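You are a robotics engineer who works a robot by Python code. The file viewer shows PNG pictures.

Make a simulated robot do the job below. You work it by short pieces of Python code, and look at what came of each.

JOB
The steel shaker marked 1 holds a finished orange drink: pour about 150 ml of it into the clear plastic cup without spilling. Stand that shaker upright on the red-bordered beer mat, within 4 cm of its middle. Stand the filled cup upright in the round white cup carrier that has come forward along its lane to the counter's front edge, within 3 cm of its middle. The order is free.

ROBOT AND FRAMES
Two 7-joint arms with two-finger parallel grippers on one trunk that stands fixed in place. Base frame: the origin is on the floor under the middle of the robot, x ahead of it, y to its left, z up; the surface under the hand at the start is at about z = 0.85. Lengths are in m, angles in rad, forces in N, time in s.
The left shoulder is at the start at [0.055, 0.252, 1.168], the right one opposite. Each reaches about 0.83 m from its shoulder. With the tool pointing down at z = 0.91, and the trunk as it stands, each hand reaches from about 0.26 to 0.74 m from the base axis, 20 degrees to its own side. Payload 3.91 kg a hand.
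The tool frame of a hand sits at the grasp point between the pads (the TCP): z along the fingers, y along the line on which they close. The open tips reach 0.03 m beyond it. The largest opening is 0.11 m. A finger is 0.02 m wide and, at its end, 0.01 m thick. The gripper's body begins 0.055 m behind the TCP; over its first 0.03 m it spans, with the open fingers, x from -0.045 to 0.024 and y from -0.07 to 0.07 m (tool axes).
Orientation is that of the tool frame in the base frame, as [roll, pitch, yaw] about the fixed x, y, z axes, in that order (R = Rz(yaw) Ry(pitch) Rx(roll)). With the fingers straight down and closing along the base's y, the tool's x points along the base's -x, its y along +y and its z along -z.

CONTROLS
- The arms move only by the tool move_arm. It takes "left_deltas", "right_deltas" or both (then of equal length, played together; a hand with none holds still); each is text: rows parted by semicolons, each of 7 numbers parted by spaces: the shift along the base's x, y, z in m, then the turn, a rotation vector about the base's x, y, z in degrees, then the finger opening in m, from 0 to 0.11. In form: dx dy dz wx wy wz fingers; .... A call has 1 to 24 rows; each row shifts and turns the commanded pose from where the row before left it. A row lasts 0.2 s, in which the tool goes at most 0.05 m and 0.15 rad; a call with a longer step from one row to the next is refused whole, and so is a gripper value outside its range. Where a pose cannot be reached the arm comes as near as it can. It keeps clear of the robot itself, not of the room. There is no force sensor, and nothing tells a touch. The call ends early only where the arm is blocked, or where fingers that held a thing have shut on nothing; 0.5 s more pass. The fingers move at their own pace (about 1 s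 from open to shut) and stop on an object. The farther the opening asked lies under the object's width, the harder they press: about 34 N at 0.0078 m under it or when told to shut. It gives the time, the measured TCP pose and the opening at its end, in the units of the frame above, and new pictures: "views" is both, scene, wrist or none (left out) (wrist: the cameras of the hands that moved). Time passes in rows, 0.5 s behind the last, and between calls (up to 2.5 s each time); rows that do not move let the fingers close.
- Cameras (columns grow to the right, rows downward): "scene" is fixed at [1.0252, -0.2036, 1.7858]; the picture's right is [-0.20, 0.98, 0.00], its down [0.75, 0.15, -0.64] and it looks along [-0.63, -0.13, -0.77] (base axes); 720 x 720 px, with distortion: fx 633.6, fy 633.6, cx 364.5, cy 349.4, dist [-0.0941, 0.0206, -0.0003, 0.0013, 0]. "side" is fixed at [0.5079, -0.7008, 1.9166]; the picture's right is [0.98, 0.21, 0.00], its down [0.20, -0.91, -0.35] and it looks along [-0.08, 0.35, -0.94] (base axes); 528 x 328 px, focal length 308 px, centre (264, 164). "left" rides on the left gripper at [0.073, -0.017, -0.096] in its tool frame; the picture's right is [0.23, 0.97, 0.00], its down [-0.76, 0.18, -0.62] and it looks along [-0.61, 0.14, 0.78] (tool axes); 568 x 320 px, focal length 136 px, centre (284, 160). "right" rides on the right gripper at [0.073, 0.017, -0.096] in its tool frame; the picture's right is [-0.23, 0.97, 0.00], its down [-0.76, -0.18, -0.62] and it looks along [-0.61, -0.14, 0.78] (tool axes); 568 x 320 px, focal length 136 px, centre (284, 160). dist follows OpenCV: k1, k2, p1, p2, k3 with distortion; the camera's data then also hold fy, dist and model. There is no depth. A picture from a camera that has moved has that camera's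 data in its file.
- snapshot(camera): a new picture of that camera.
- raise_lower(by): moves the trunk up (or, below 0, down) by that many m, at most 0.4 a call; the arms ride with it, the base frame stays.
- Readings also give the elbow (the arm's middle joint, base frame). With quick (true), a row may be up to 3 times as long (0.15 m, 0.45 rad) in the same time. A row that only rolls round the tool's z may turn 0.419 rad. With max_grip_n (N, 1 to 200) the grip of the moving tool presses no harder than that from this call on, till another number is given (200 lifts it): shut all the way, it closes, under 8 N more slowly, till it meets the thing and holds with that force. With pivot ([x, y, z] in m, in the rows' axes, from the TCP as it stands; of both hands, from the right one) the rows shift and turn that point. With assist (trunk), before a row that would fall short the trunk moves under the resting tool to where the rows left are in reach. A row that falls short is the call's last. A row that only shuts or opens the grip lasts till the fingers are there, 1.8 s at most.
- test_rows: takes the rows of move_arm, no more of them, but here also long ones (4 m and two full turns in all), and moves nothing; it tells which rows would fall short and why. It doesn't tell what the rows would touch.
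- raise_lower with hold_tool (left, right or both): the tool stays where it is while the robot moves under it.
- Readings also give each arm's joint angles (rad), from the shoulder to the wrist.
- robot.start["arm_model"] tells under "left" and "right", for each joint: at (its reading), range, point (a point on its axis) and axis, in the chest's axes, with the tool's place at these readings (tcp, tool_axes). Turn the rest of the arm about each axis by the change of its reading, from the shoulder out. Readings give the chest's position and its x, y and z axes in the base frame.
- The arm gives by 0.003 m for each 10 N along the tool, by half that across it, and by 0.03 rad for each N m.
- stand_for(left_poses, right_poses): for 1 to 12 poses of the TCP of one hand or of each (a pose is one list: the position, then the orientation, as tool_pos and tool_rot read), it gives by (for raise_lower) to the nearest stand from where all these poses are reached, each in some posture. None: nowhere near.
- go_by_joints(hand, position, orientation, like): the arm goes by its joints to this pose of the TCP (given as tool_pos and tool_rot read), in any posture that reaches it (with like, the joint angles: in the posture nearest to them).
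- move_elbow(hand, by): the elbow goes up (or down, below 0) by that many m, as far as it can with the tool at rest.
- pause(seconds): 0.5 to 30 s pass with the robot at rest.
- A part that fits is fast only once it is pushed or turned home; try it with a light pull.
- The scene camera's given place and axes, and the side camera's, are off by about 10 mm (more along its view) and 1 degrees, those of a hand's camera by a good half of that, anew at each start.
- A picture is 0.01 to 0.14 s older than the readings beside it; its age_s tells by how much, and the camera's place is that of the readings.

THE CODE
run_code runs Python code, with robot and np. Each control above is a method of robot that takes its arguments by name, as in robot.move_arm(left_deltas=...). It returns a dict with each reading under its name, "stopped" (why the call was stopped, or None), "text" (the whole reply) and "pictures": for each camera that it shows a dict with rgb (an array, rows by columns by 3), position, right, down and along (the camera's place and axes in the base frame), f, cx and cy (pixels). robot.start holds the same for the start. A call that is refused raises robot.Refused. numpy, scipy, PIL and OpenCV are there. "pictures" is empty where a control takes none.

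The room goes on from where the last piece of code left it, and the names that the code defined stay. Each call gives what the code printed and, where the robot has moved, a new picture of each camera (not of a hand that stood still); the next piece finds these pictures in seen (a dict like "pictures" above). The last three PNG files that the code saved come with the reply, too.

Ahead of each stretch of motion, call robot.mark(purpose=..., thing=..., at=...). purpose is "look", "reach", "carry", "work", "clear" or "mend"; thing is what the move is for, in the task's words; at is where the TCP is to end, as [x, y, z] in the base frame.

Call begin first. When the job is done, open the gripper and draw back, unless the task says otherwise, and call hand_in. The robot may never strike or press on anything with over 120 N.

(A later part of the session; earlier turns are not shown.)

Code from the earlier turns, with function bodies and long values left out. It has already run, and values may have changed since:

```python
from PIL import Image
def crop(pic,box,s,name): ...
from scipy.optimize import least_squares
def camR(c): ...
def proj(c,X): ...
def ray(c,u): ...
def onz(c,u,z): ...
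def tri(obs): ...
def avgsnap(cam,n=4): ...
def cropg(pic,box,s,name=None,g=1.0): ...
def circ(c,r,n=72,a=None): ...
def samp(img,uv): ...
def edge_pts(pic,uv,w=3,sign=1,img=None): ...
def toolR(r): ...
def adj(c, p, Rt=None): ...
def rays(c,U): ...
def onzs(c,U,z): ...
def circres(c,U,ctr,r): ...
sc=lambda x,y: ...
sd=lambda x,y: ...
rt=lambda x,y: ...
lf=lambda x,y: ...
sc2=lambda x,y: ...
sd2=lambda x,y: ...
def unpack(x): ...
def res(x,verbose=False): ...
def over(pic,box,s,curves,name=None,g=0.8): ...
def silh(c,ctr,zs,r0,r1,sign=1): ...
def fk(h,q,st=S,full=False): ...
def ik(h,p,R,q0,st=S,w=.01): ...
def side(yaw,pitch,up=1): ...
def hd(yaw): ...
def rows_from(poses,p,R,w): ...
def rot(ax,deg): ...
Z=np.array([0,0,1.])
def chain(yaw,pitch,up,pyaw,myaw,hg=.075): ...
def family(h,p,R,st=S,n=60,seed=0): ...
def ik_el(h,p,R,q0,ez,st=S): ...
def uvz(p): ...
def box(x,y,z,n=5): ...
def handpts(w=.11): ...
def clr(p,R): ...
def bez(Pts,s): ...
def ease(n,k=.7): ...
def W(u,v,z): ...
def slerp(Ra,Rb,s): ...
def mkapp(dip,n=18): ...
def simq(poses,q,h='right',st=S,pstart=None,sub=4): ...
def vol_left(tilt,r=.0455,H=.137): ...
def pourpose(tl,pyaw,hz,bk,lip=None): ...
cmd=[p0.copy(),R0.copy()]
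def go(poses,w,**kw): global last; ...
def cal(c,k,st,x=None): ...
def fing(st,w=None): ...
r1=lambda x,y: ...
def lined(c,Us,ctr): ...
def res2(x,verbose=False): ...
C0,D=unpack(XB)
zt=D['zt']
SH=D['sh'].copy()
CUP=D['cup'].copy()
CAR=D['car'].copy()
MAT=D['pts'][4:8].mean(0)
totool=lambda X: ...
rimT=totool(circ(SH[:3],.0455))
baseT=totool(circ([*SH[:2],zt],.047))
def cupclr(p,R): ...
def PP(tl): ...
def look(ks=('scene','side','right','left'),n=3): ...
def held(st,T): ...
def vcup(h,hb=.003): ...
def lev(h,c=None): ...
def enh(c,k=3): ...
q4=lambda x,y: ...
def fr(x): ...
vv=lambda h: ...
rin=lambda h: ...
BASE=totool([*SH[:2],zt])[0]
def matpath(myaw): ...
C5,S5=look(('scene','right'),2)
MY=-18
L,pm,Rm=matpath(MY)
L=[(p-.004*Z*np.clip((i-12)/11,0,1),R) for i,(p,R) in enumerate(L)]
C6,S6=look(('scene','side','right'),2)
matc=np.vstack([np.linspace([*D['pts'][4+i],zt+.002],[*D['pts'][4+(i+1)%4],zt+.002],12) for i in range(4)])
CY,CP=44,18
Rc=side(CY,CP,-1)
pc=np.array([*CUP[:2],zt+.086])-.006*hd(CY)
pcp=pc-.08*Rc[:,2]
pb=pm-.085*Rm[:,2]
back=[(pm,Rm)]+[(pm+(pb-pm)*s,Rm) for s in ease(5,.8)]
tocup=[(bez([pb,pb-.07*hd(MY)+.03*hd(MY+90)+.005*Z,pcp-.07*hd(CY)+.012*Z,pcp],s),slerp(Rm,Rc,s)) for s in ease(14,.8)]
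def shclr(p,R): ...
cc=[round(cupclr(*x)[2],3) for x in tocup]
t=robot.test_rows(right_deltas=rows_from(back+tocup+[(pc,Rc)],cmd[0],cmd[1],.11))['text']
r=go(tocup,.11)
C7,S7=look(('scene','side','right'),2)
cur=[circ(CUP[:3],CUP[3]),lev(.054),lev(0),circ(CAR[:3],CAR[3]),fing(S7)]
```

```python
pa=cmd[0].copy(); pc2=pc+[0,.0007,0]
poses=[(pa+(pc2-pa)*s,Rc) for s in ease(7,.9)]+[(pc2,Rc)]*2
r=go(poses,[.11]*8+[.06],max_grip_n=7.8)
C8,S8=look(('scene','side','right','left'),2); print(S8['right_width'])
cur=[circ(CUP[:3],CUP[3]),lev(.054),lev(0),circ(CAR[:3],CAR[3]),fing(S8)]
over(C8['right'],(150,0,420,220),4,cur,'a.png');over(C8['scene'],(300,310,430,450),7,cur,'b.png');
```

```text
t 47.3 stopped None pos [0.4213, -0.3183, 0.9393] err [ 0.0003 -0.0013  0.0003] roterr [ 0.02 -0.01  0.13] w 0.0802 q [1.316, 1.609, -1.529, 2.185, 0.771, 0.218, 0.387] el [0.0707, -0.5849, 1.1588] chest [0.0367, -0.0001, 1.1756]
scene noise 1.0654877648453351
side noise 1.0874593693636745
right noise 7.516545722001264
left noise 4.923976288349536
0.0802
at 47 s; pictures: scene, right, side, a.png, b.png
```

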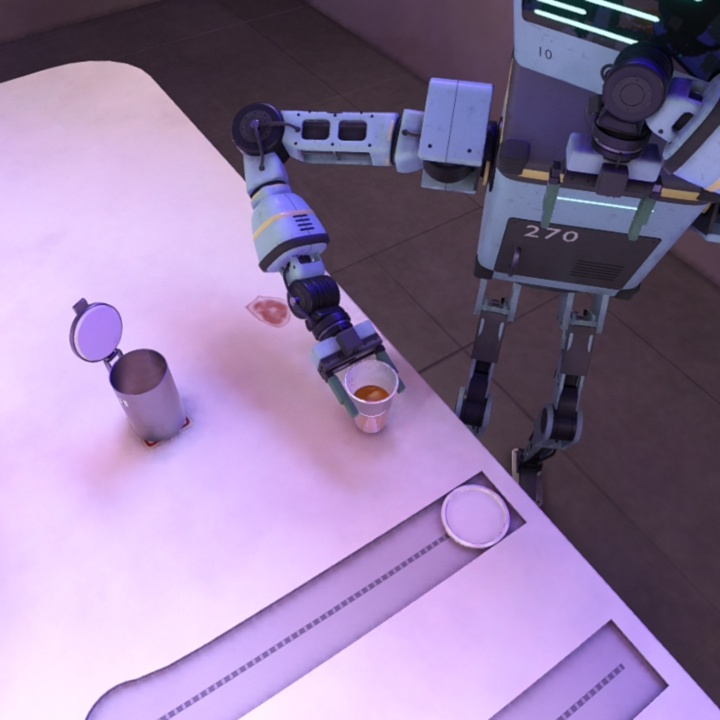

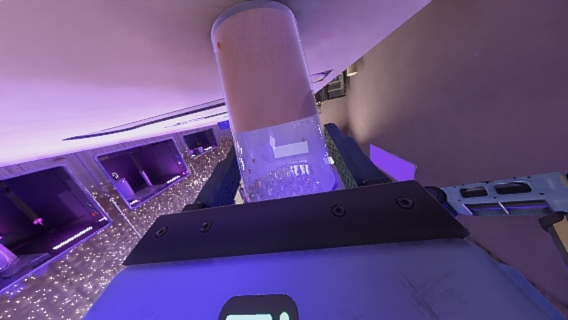

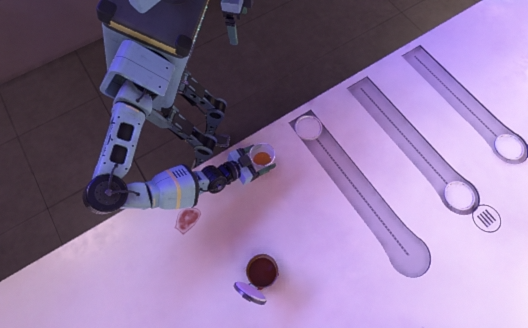

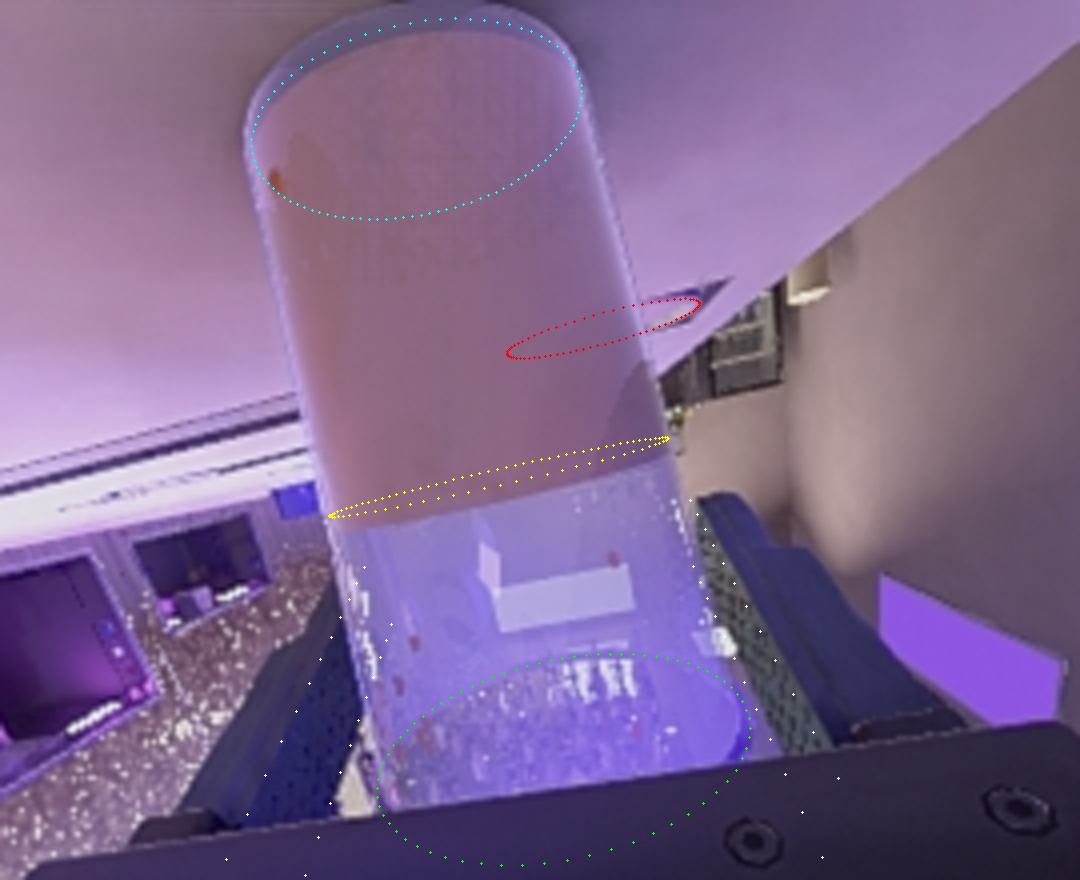

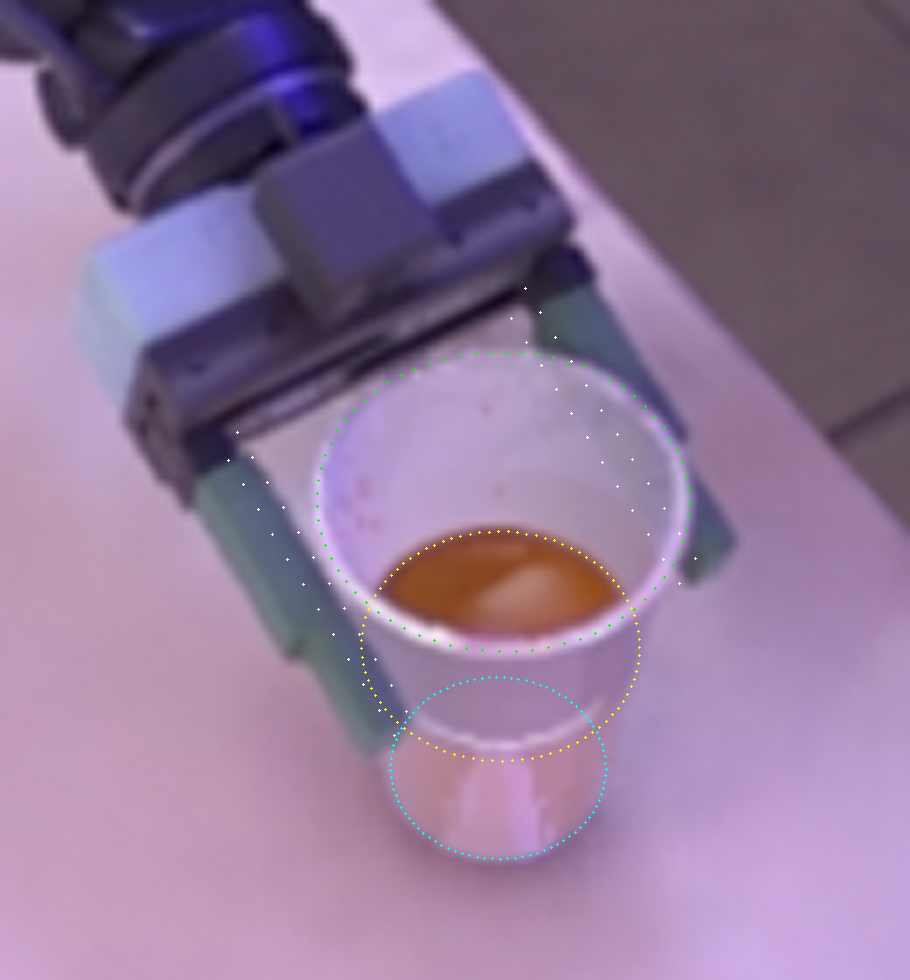

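```python
pC=np.array(S8['right_tool_pos']); RC=toolR(S8['right_tool_rot'])
cupT=lambda X:(np.atleast_2d(X)-pC)@RC
pk0=pC+[*(CAR[:2]-CUP[:2]),0]; ph=pk0+.010*Z; pa=cmd[0].copy()
arc=[(bez([pa,pa+.045*Z,ph+.035*Z,ph],s),Rc) for s in ease(17,.6)]
t=robot.test_rows(right_deltas=rows_from(arc+[(pk0-.01*Z,Rc),(pk0-.1*Rc[:,2],Rc),(pk0-.14*Rc[:,2]+.04*Z,Rc)],cmd[0],cmd[1],.06))['text']; print(t); assert t.startswith('every')
robot.mark(purpose='carry',thing='filled cup, into the round white cup carrier',at=[float(v) for v in pk0-.007*Z])
r=go(arc,.06)
C9,S9=look(('scene','side','right','left'),3)
cur=[held(S9,cupT(circ(CUP[:3],CUP[3]))),held(S9,cupT(lev(0))),circ(CAR[:3],CAR[3])]
Image.fromarray(np.vstack([over(C9['right'],(150,0,380,110),6,cc,None,1) for cc in ([],cur)])).save('a.png');over(C9['scene'],(410,420,540,570),7,cur,'b.png');
```

```text
every row is in reach
t 51.9 stopped None pos [0.566, -0.1225, 0.9497] err [ 0.0011 -0.0003  0.0004] roterr [-0.03 -0.06  0.07] w 0.0802 q [1.96, 0.853, -2.046, 1.939, -0.517, -0.368, 2.018] el [0.2936, -0.4848, 1.1516] chest [0.037, -0.0001, 1.1749]
scene noise 1.0657439528111587
side noise 1.0871254990781787
right noise 2.0852987935082345
left noise 3.627005745766337
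at 52 s; pictures: scene, right, side, a.png, b.png
```

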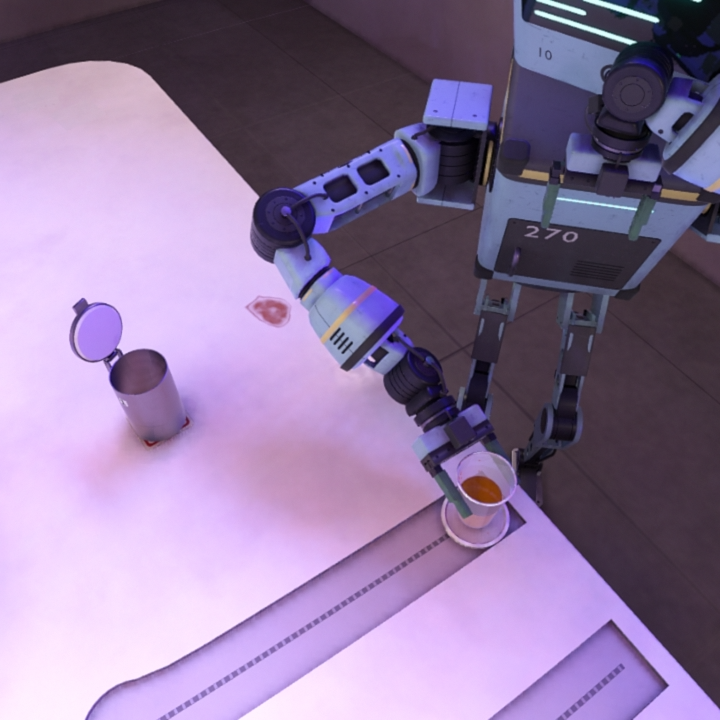

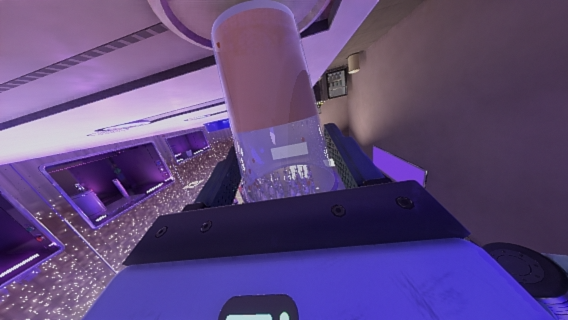

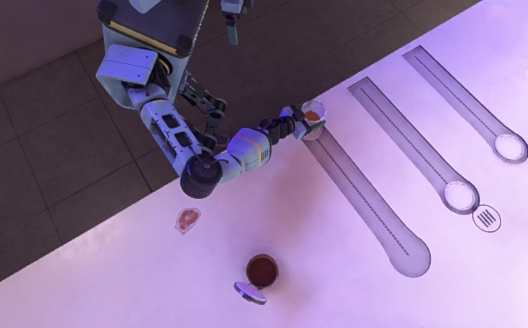

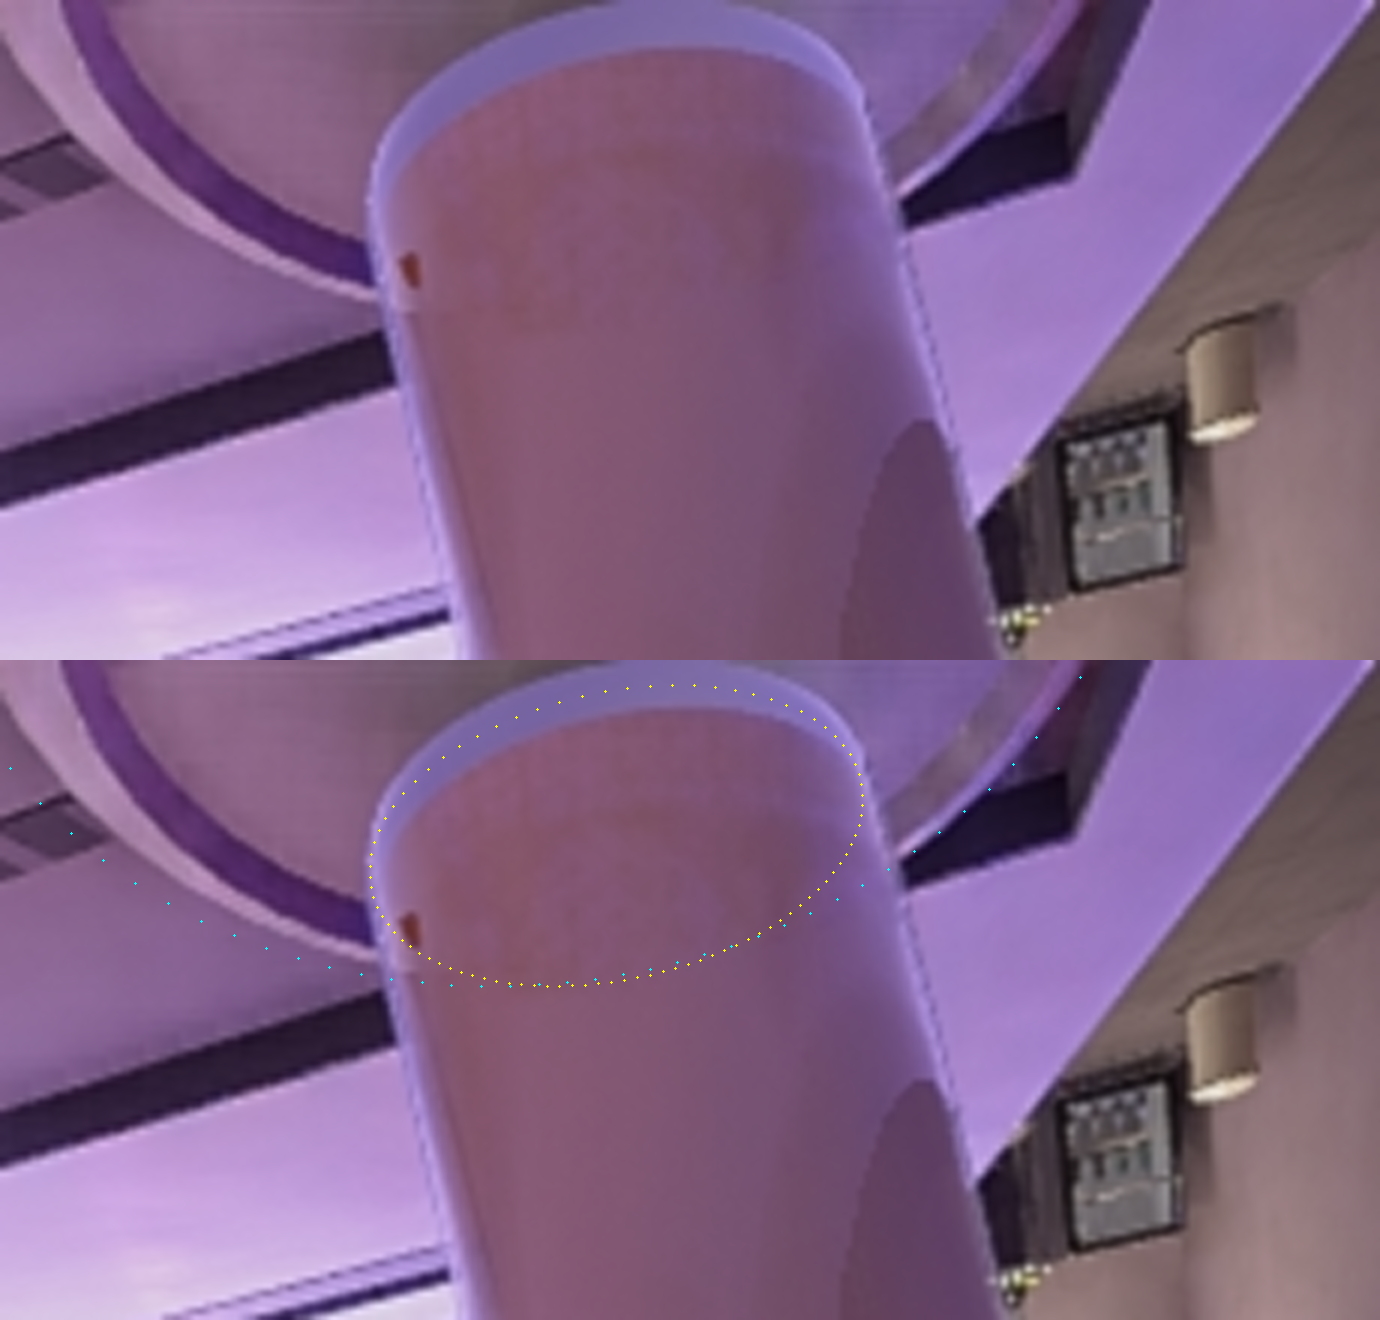

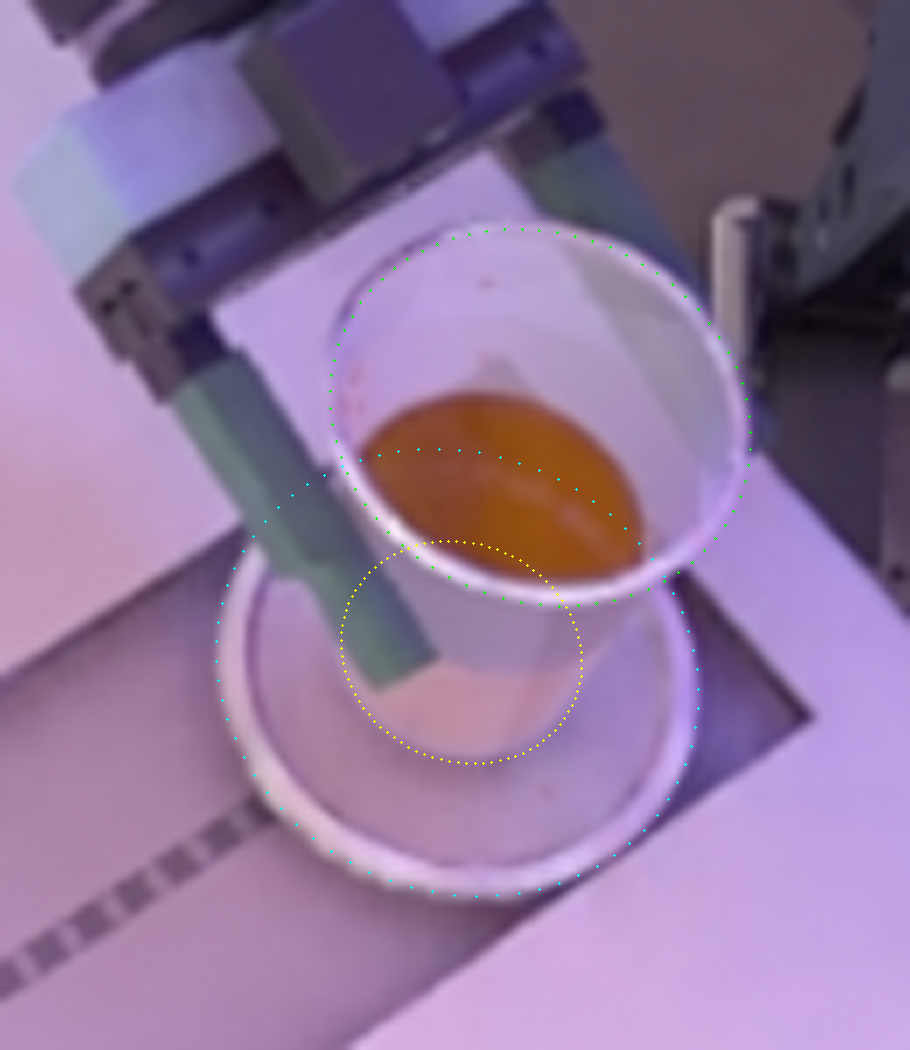

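```python
q9=lambda x,y:(150+x/6,y/6); c=C9['right']
ot=[q9(0,25),q9(75,135),q9(160,213),q9(260,270),q9(370,304),q9(905,203),q9(980,140),q9(1040,72),q9(1085,5)]
it=[q9(62,5),q9(100,88),q9(165,170),q9(260,243),q9(365,288),q9(900,186),q9(960,132),q9(1015,65),q9(1045,8)]
ib=[q9(106,5),q9(140,75),q9(200,147),q9(280,207),q9(362,244),q9(885,148),q9(935,95),q9(975,40),q9(995,5)]
o,d=ray(c,q9(1076,178)); tt=((D['pts'][1]-o[:2])@d[:2])/(d[:2]@d[:2]); print('lane corner top',o+tt*d,D['pts'][1])
o,d=ray(c,q9(1067,114)); tt=((D['pts'][1]-o[:2])@d[:2])/(d[:2]@d[:2]); print('lane corner bottom',o+tt*d)
for ro in (.052,.053,.054):
    f=least_squares(lambda x:np.r_[circres(c,ot,[x[0],x[1],x[2]],ro),circres(c,it,[x[0],x[1],x[2]],x[3]),circres(c,ib,[x[0],x[1],x[4]],x[5]),(x[:2]-CAR[:2])/.004],[*CAR[:2],.852,.048,.845,.046],x_scale=.001); print(ro,f.x,np.std(f.fun))
cb9=[q9(372,170),q9(410,100),q9(480,45),q9(570,10),q9(760,10),q9(820,40),q9(858,90)]
cc=held(S9,cupT([*CUP[:2],zt]))[0]
for rb in (.0275,.0282):
    f=least_squares(lambda x:np.r_[circres(c,cb9,x[:3],rb),(x[:2]-cc[:2])/.004],cc,x_scale=.001); print('cup base',rb,f.x,cc,np.std(f.fun))
```

```text
lane corner top [ 0.5641 -0.0356  0.8526] [ 0.5661 -0.0368]
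lane corner bottom [ 0.5646 -0.0359  0.8444]
0.052 [ 0.5671 -0.1171  0.854   0.0475  0.8506  0.0442] 0.44280258297099334
0.053 [ 0.5687 -0.1159  0.8529  0.0483  0.8494  0.0451] 0.4411486654050334
0.054 [ 0.5704 -0.1146  0.8518  0.0492  0.8483  0.0459] 0.4589307333089779
cup base 0.0275 [ 0.5722 -0.1158  0.8604] [ 0.5701 -0.1178  0.8634] 0.24198598347461167
cup base 0.0282 [ 0.574  -0.1146  0.8596] [ 0.5701 -0.1178  0.8634] 0.41076061506961353
at 52 s; pictures: none, as the robot has not moved
```

```python
pa=cmd[0].copy(); pk=pa+[-.0008,0,-.0128]
r=go([(pa+(pk-pa)*s,Rc) for s in (.2,.52,.8,.95,1)],.06)
C10,S10=look(('scene','right'),2)
cur=[held(S10,cupT(circ([*CUP[:2],.851],.0278))),circ([.5687,-.1159,.8494],.0451)]
Image.fromarray(np.vstack([over(C9['right'],(150,0,380,110),6,[],None,1),over(C10['right'],(150,0,380,110),6,cur,None,1)])).save('a.png');over(C10['scene'],(410,420,540,570),7,[],'b.png');
```

```text
t 53.4 stopped None pos [0.5636, -0.1237, 0.9376] err [-0.0005 -0.0015  0.0011] roterr [-0.03 -0.06  0.13] w 0.0802 q [1.909, 0.853, -2.021, 1.923, -0.552, -0.367, 2.021] el [0.293, -0.4861, 1.1377] chest [0.037, -0.0001, 1.1749]
scene noise 1.0657807142135343
right noise 4.815115203226961
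at 53 s; pictures: scene, right, side, a.png, b.png
```

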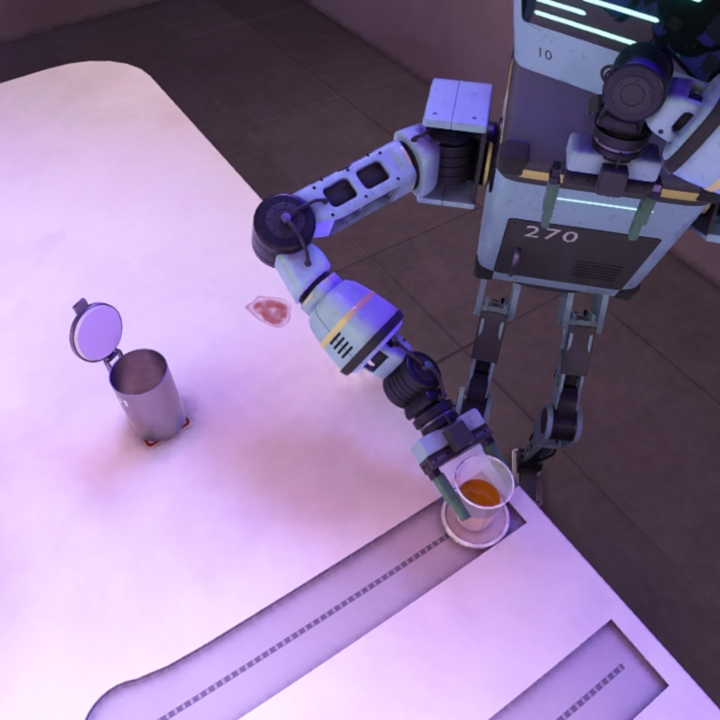

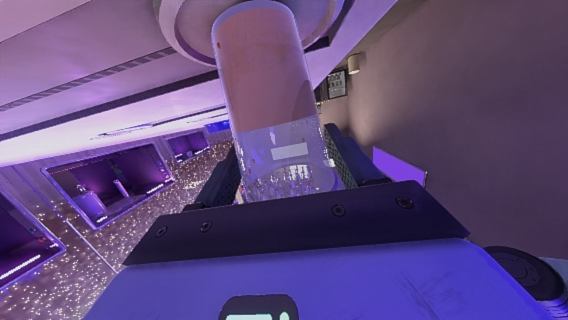

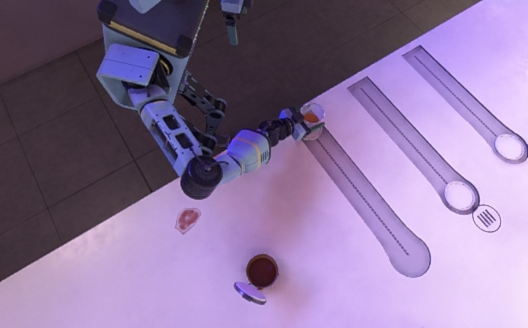

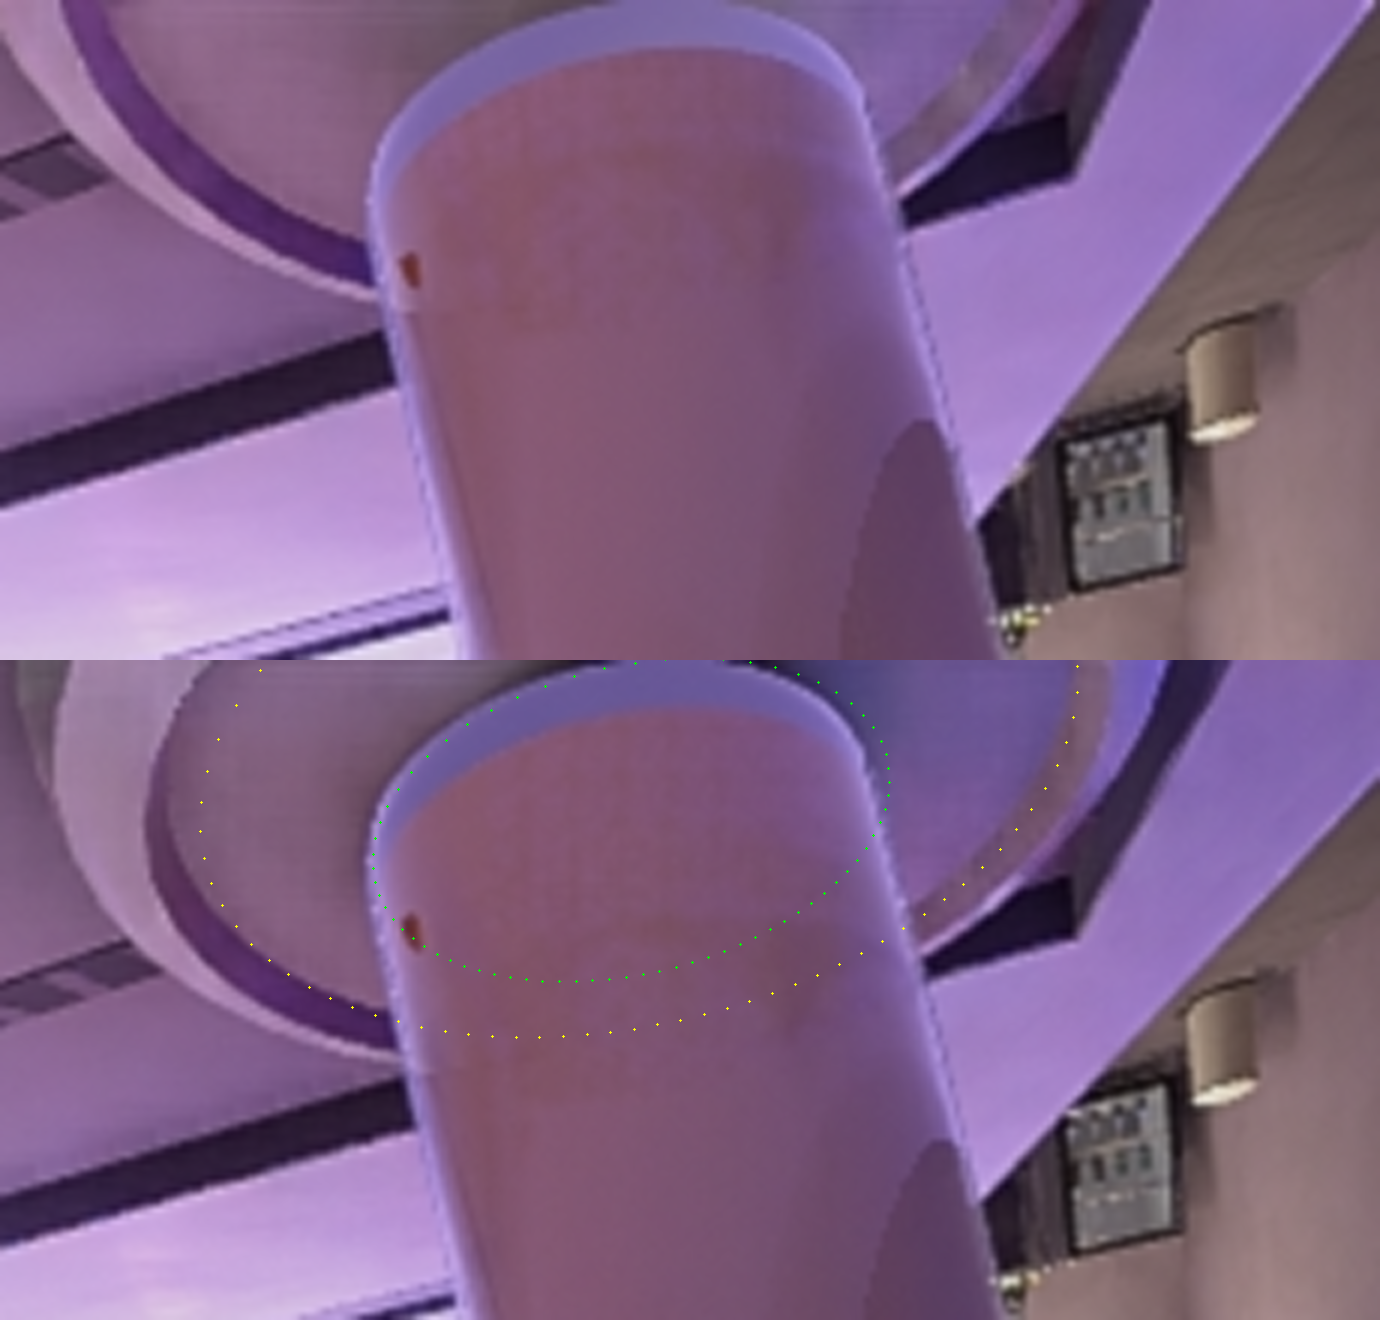

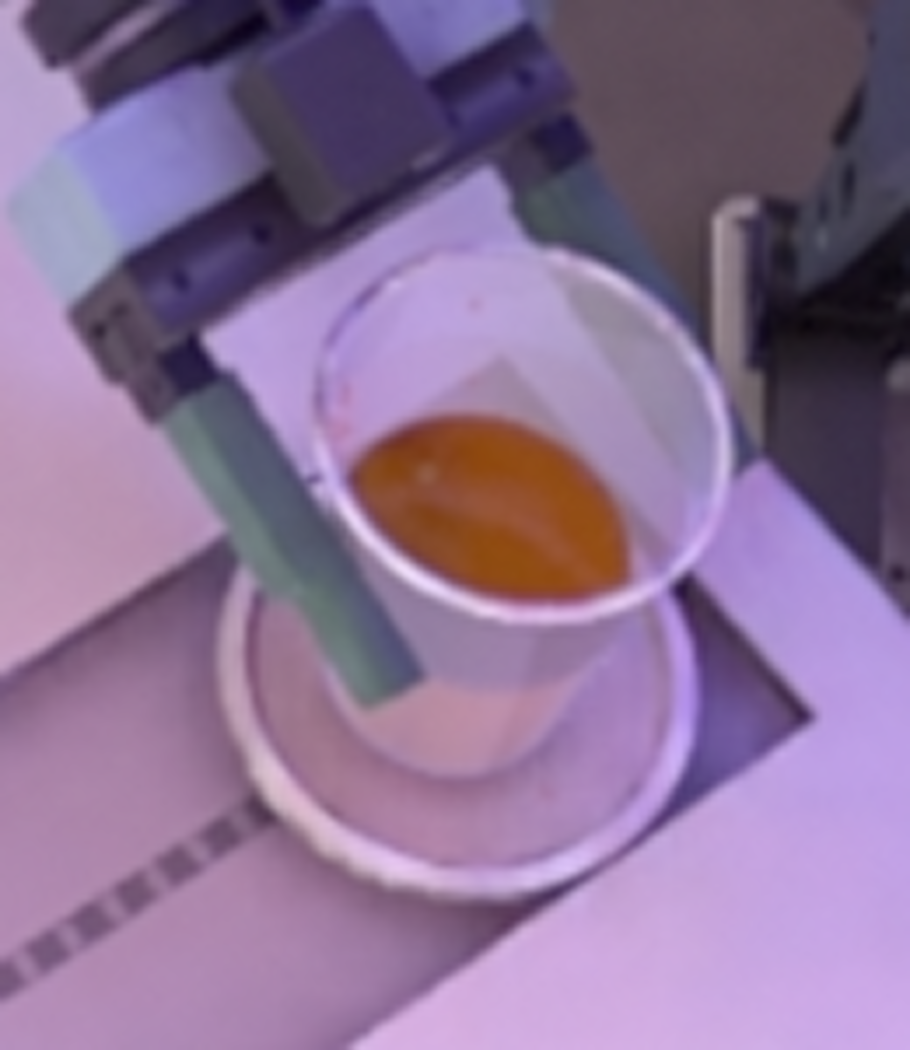

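```python
pa=cmd[0].copy(); pe=pa-.125*Rc[:,2]+.05*Z
ret=[(pa,Rc)]+[(bez([pa,pa-.07*Rc[:,2],pa-.115*Rc[:,2]+.005*Z,pe],s),Rc) for s in ease(9,.85)]
t=robot.test_rows(right_deltas=rows_from(ret,cmd[0],cmd[1],.11))['text']; print(t); assert t.startswith('every')
robot.mark(purpose='clear',thing='filled cup in the carrier',at=[float(v) for v in pe])
r=go(ret,.11)
C11,S11=look(('scene','side','right'),3)
K=np.array([*CAR[:2],0])
cur=[circ([*CAR[:2],CUP[2]-.002],CUP[3]),lev(.054,K)-.002*Z,lev(0,K)-.002*Z,circ([*MAT,SH[2]+.002],.0455)]
over(C11['scene'],(60,280,540,570),3,cur,'a.png');over(C11['side'],(220,90,340,310),5,cur,'b.png');over(C11['right'],(210,10,340,130),8,cur,'c.png');
```

```text
every row is in reach
t 56.2 stopped None pos [0.4774, -0.2052, 1.0245] err [-0.0012 -0.0004 -0.0006] roterr [-0.04 -0.07  0.07] w 0.11 q [2.327, 1.274, -2.265, 2.309, -0.218, -0.248, 1.695] el [0.174, -0.5644, 1.1877] chest [0.0368, -0.0002, 1.1752]
scene noise 1.0665506024613134
side noise 1.0877280058888243
right noise 1.653016650477593
at 56 s; pictures: scene, right, side, a.png, b.png, c.png
```

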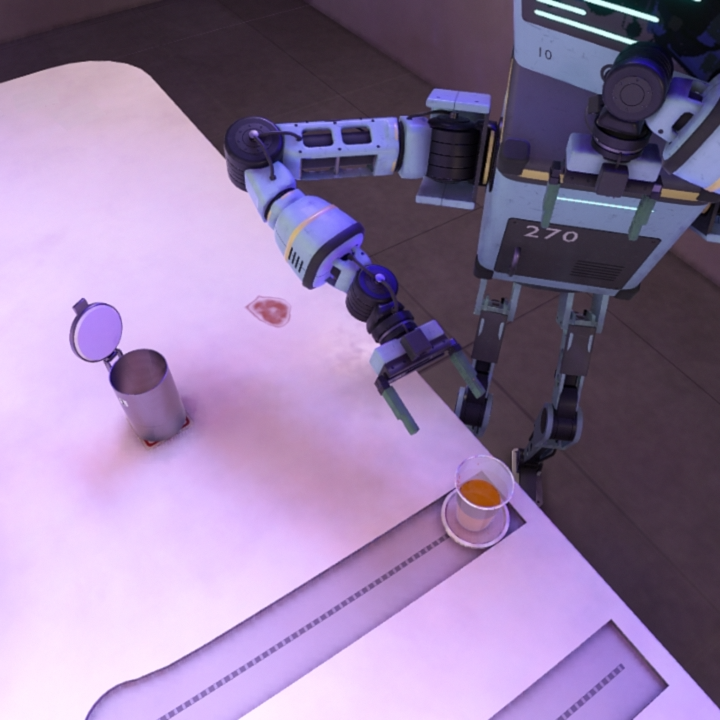

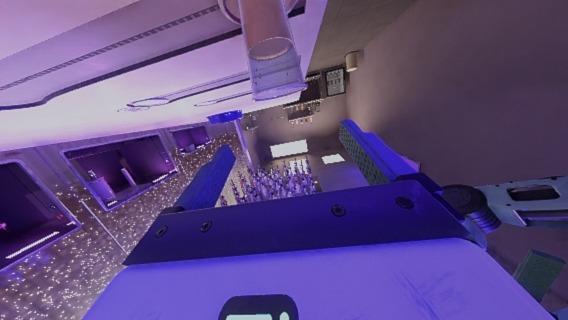

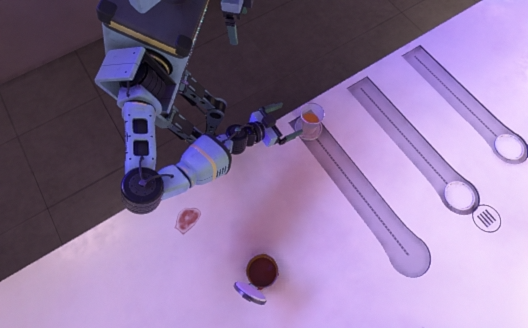

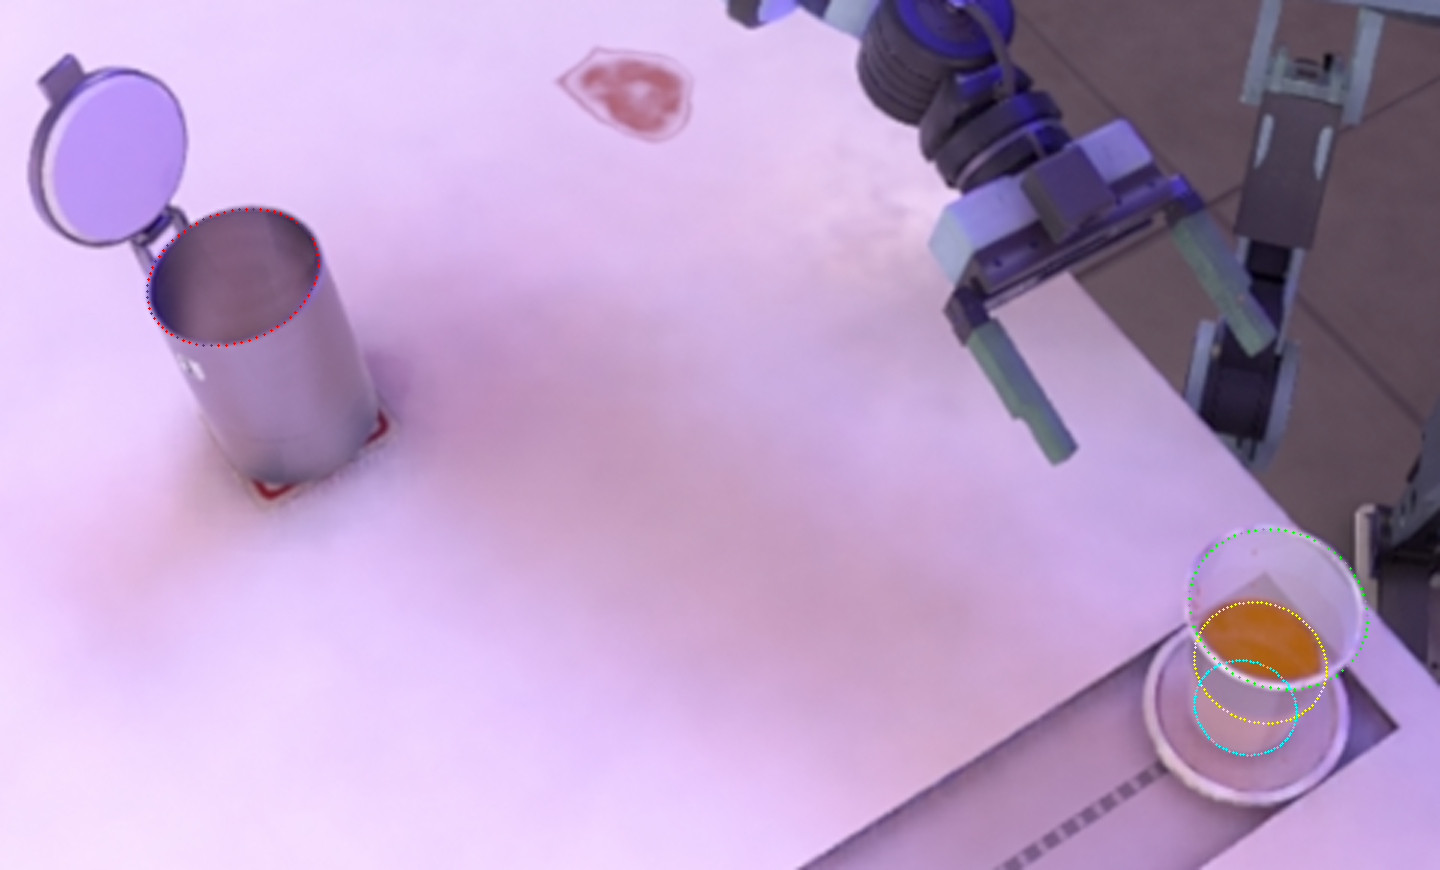

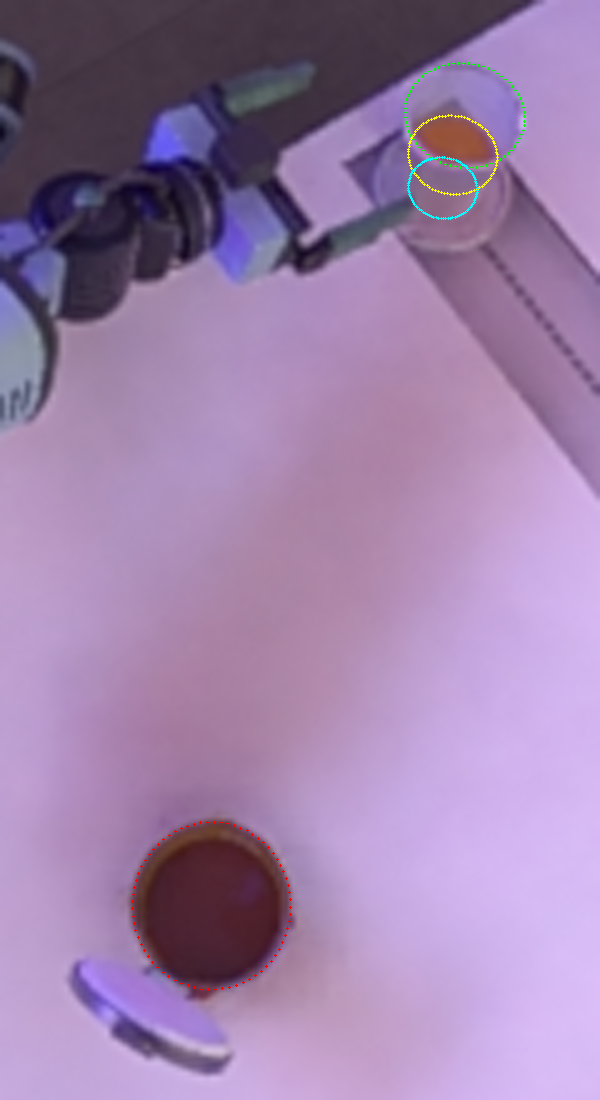

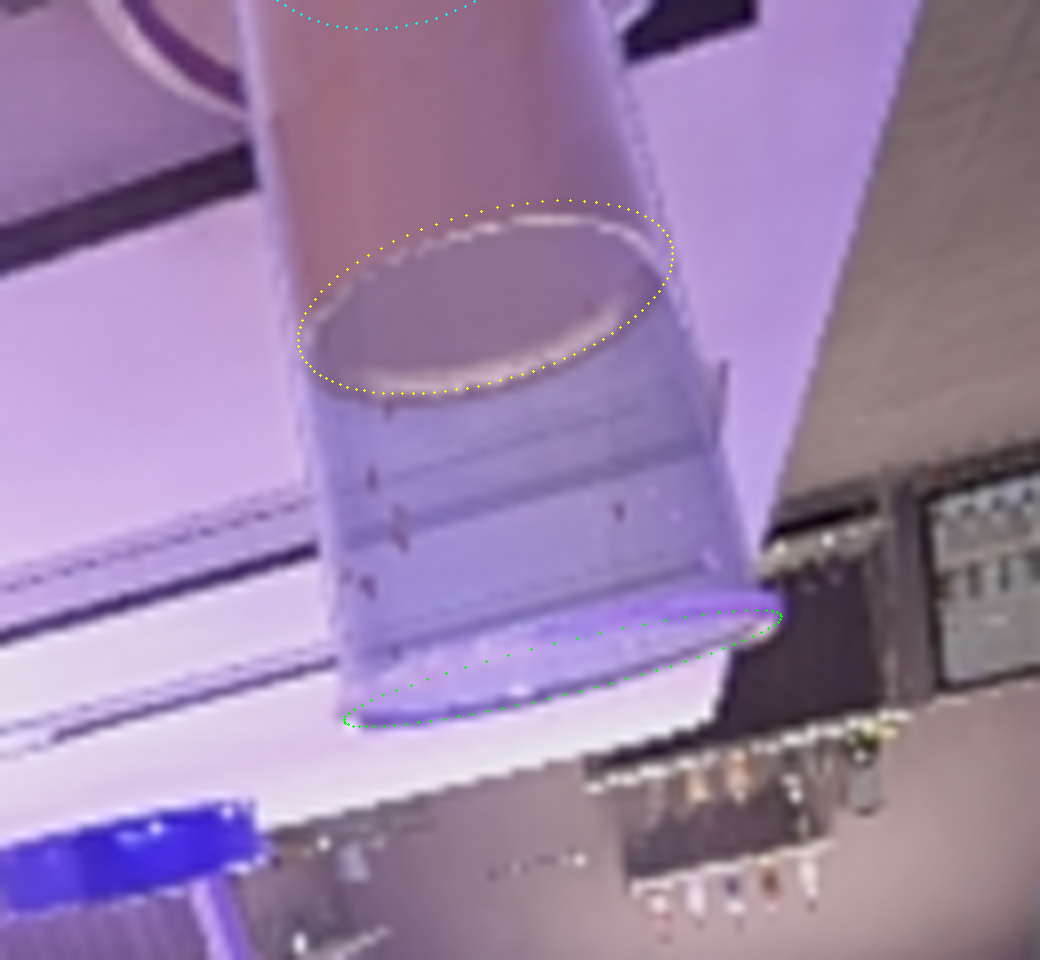

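Request:
hand_in()

```text
Handed in.
```

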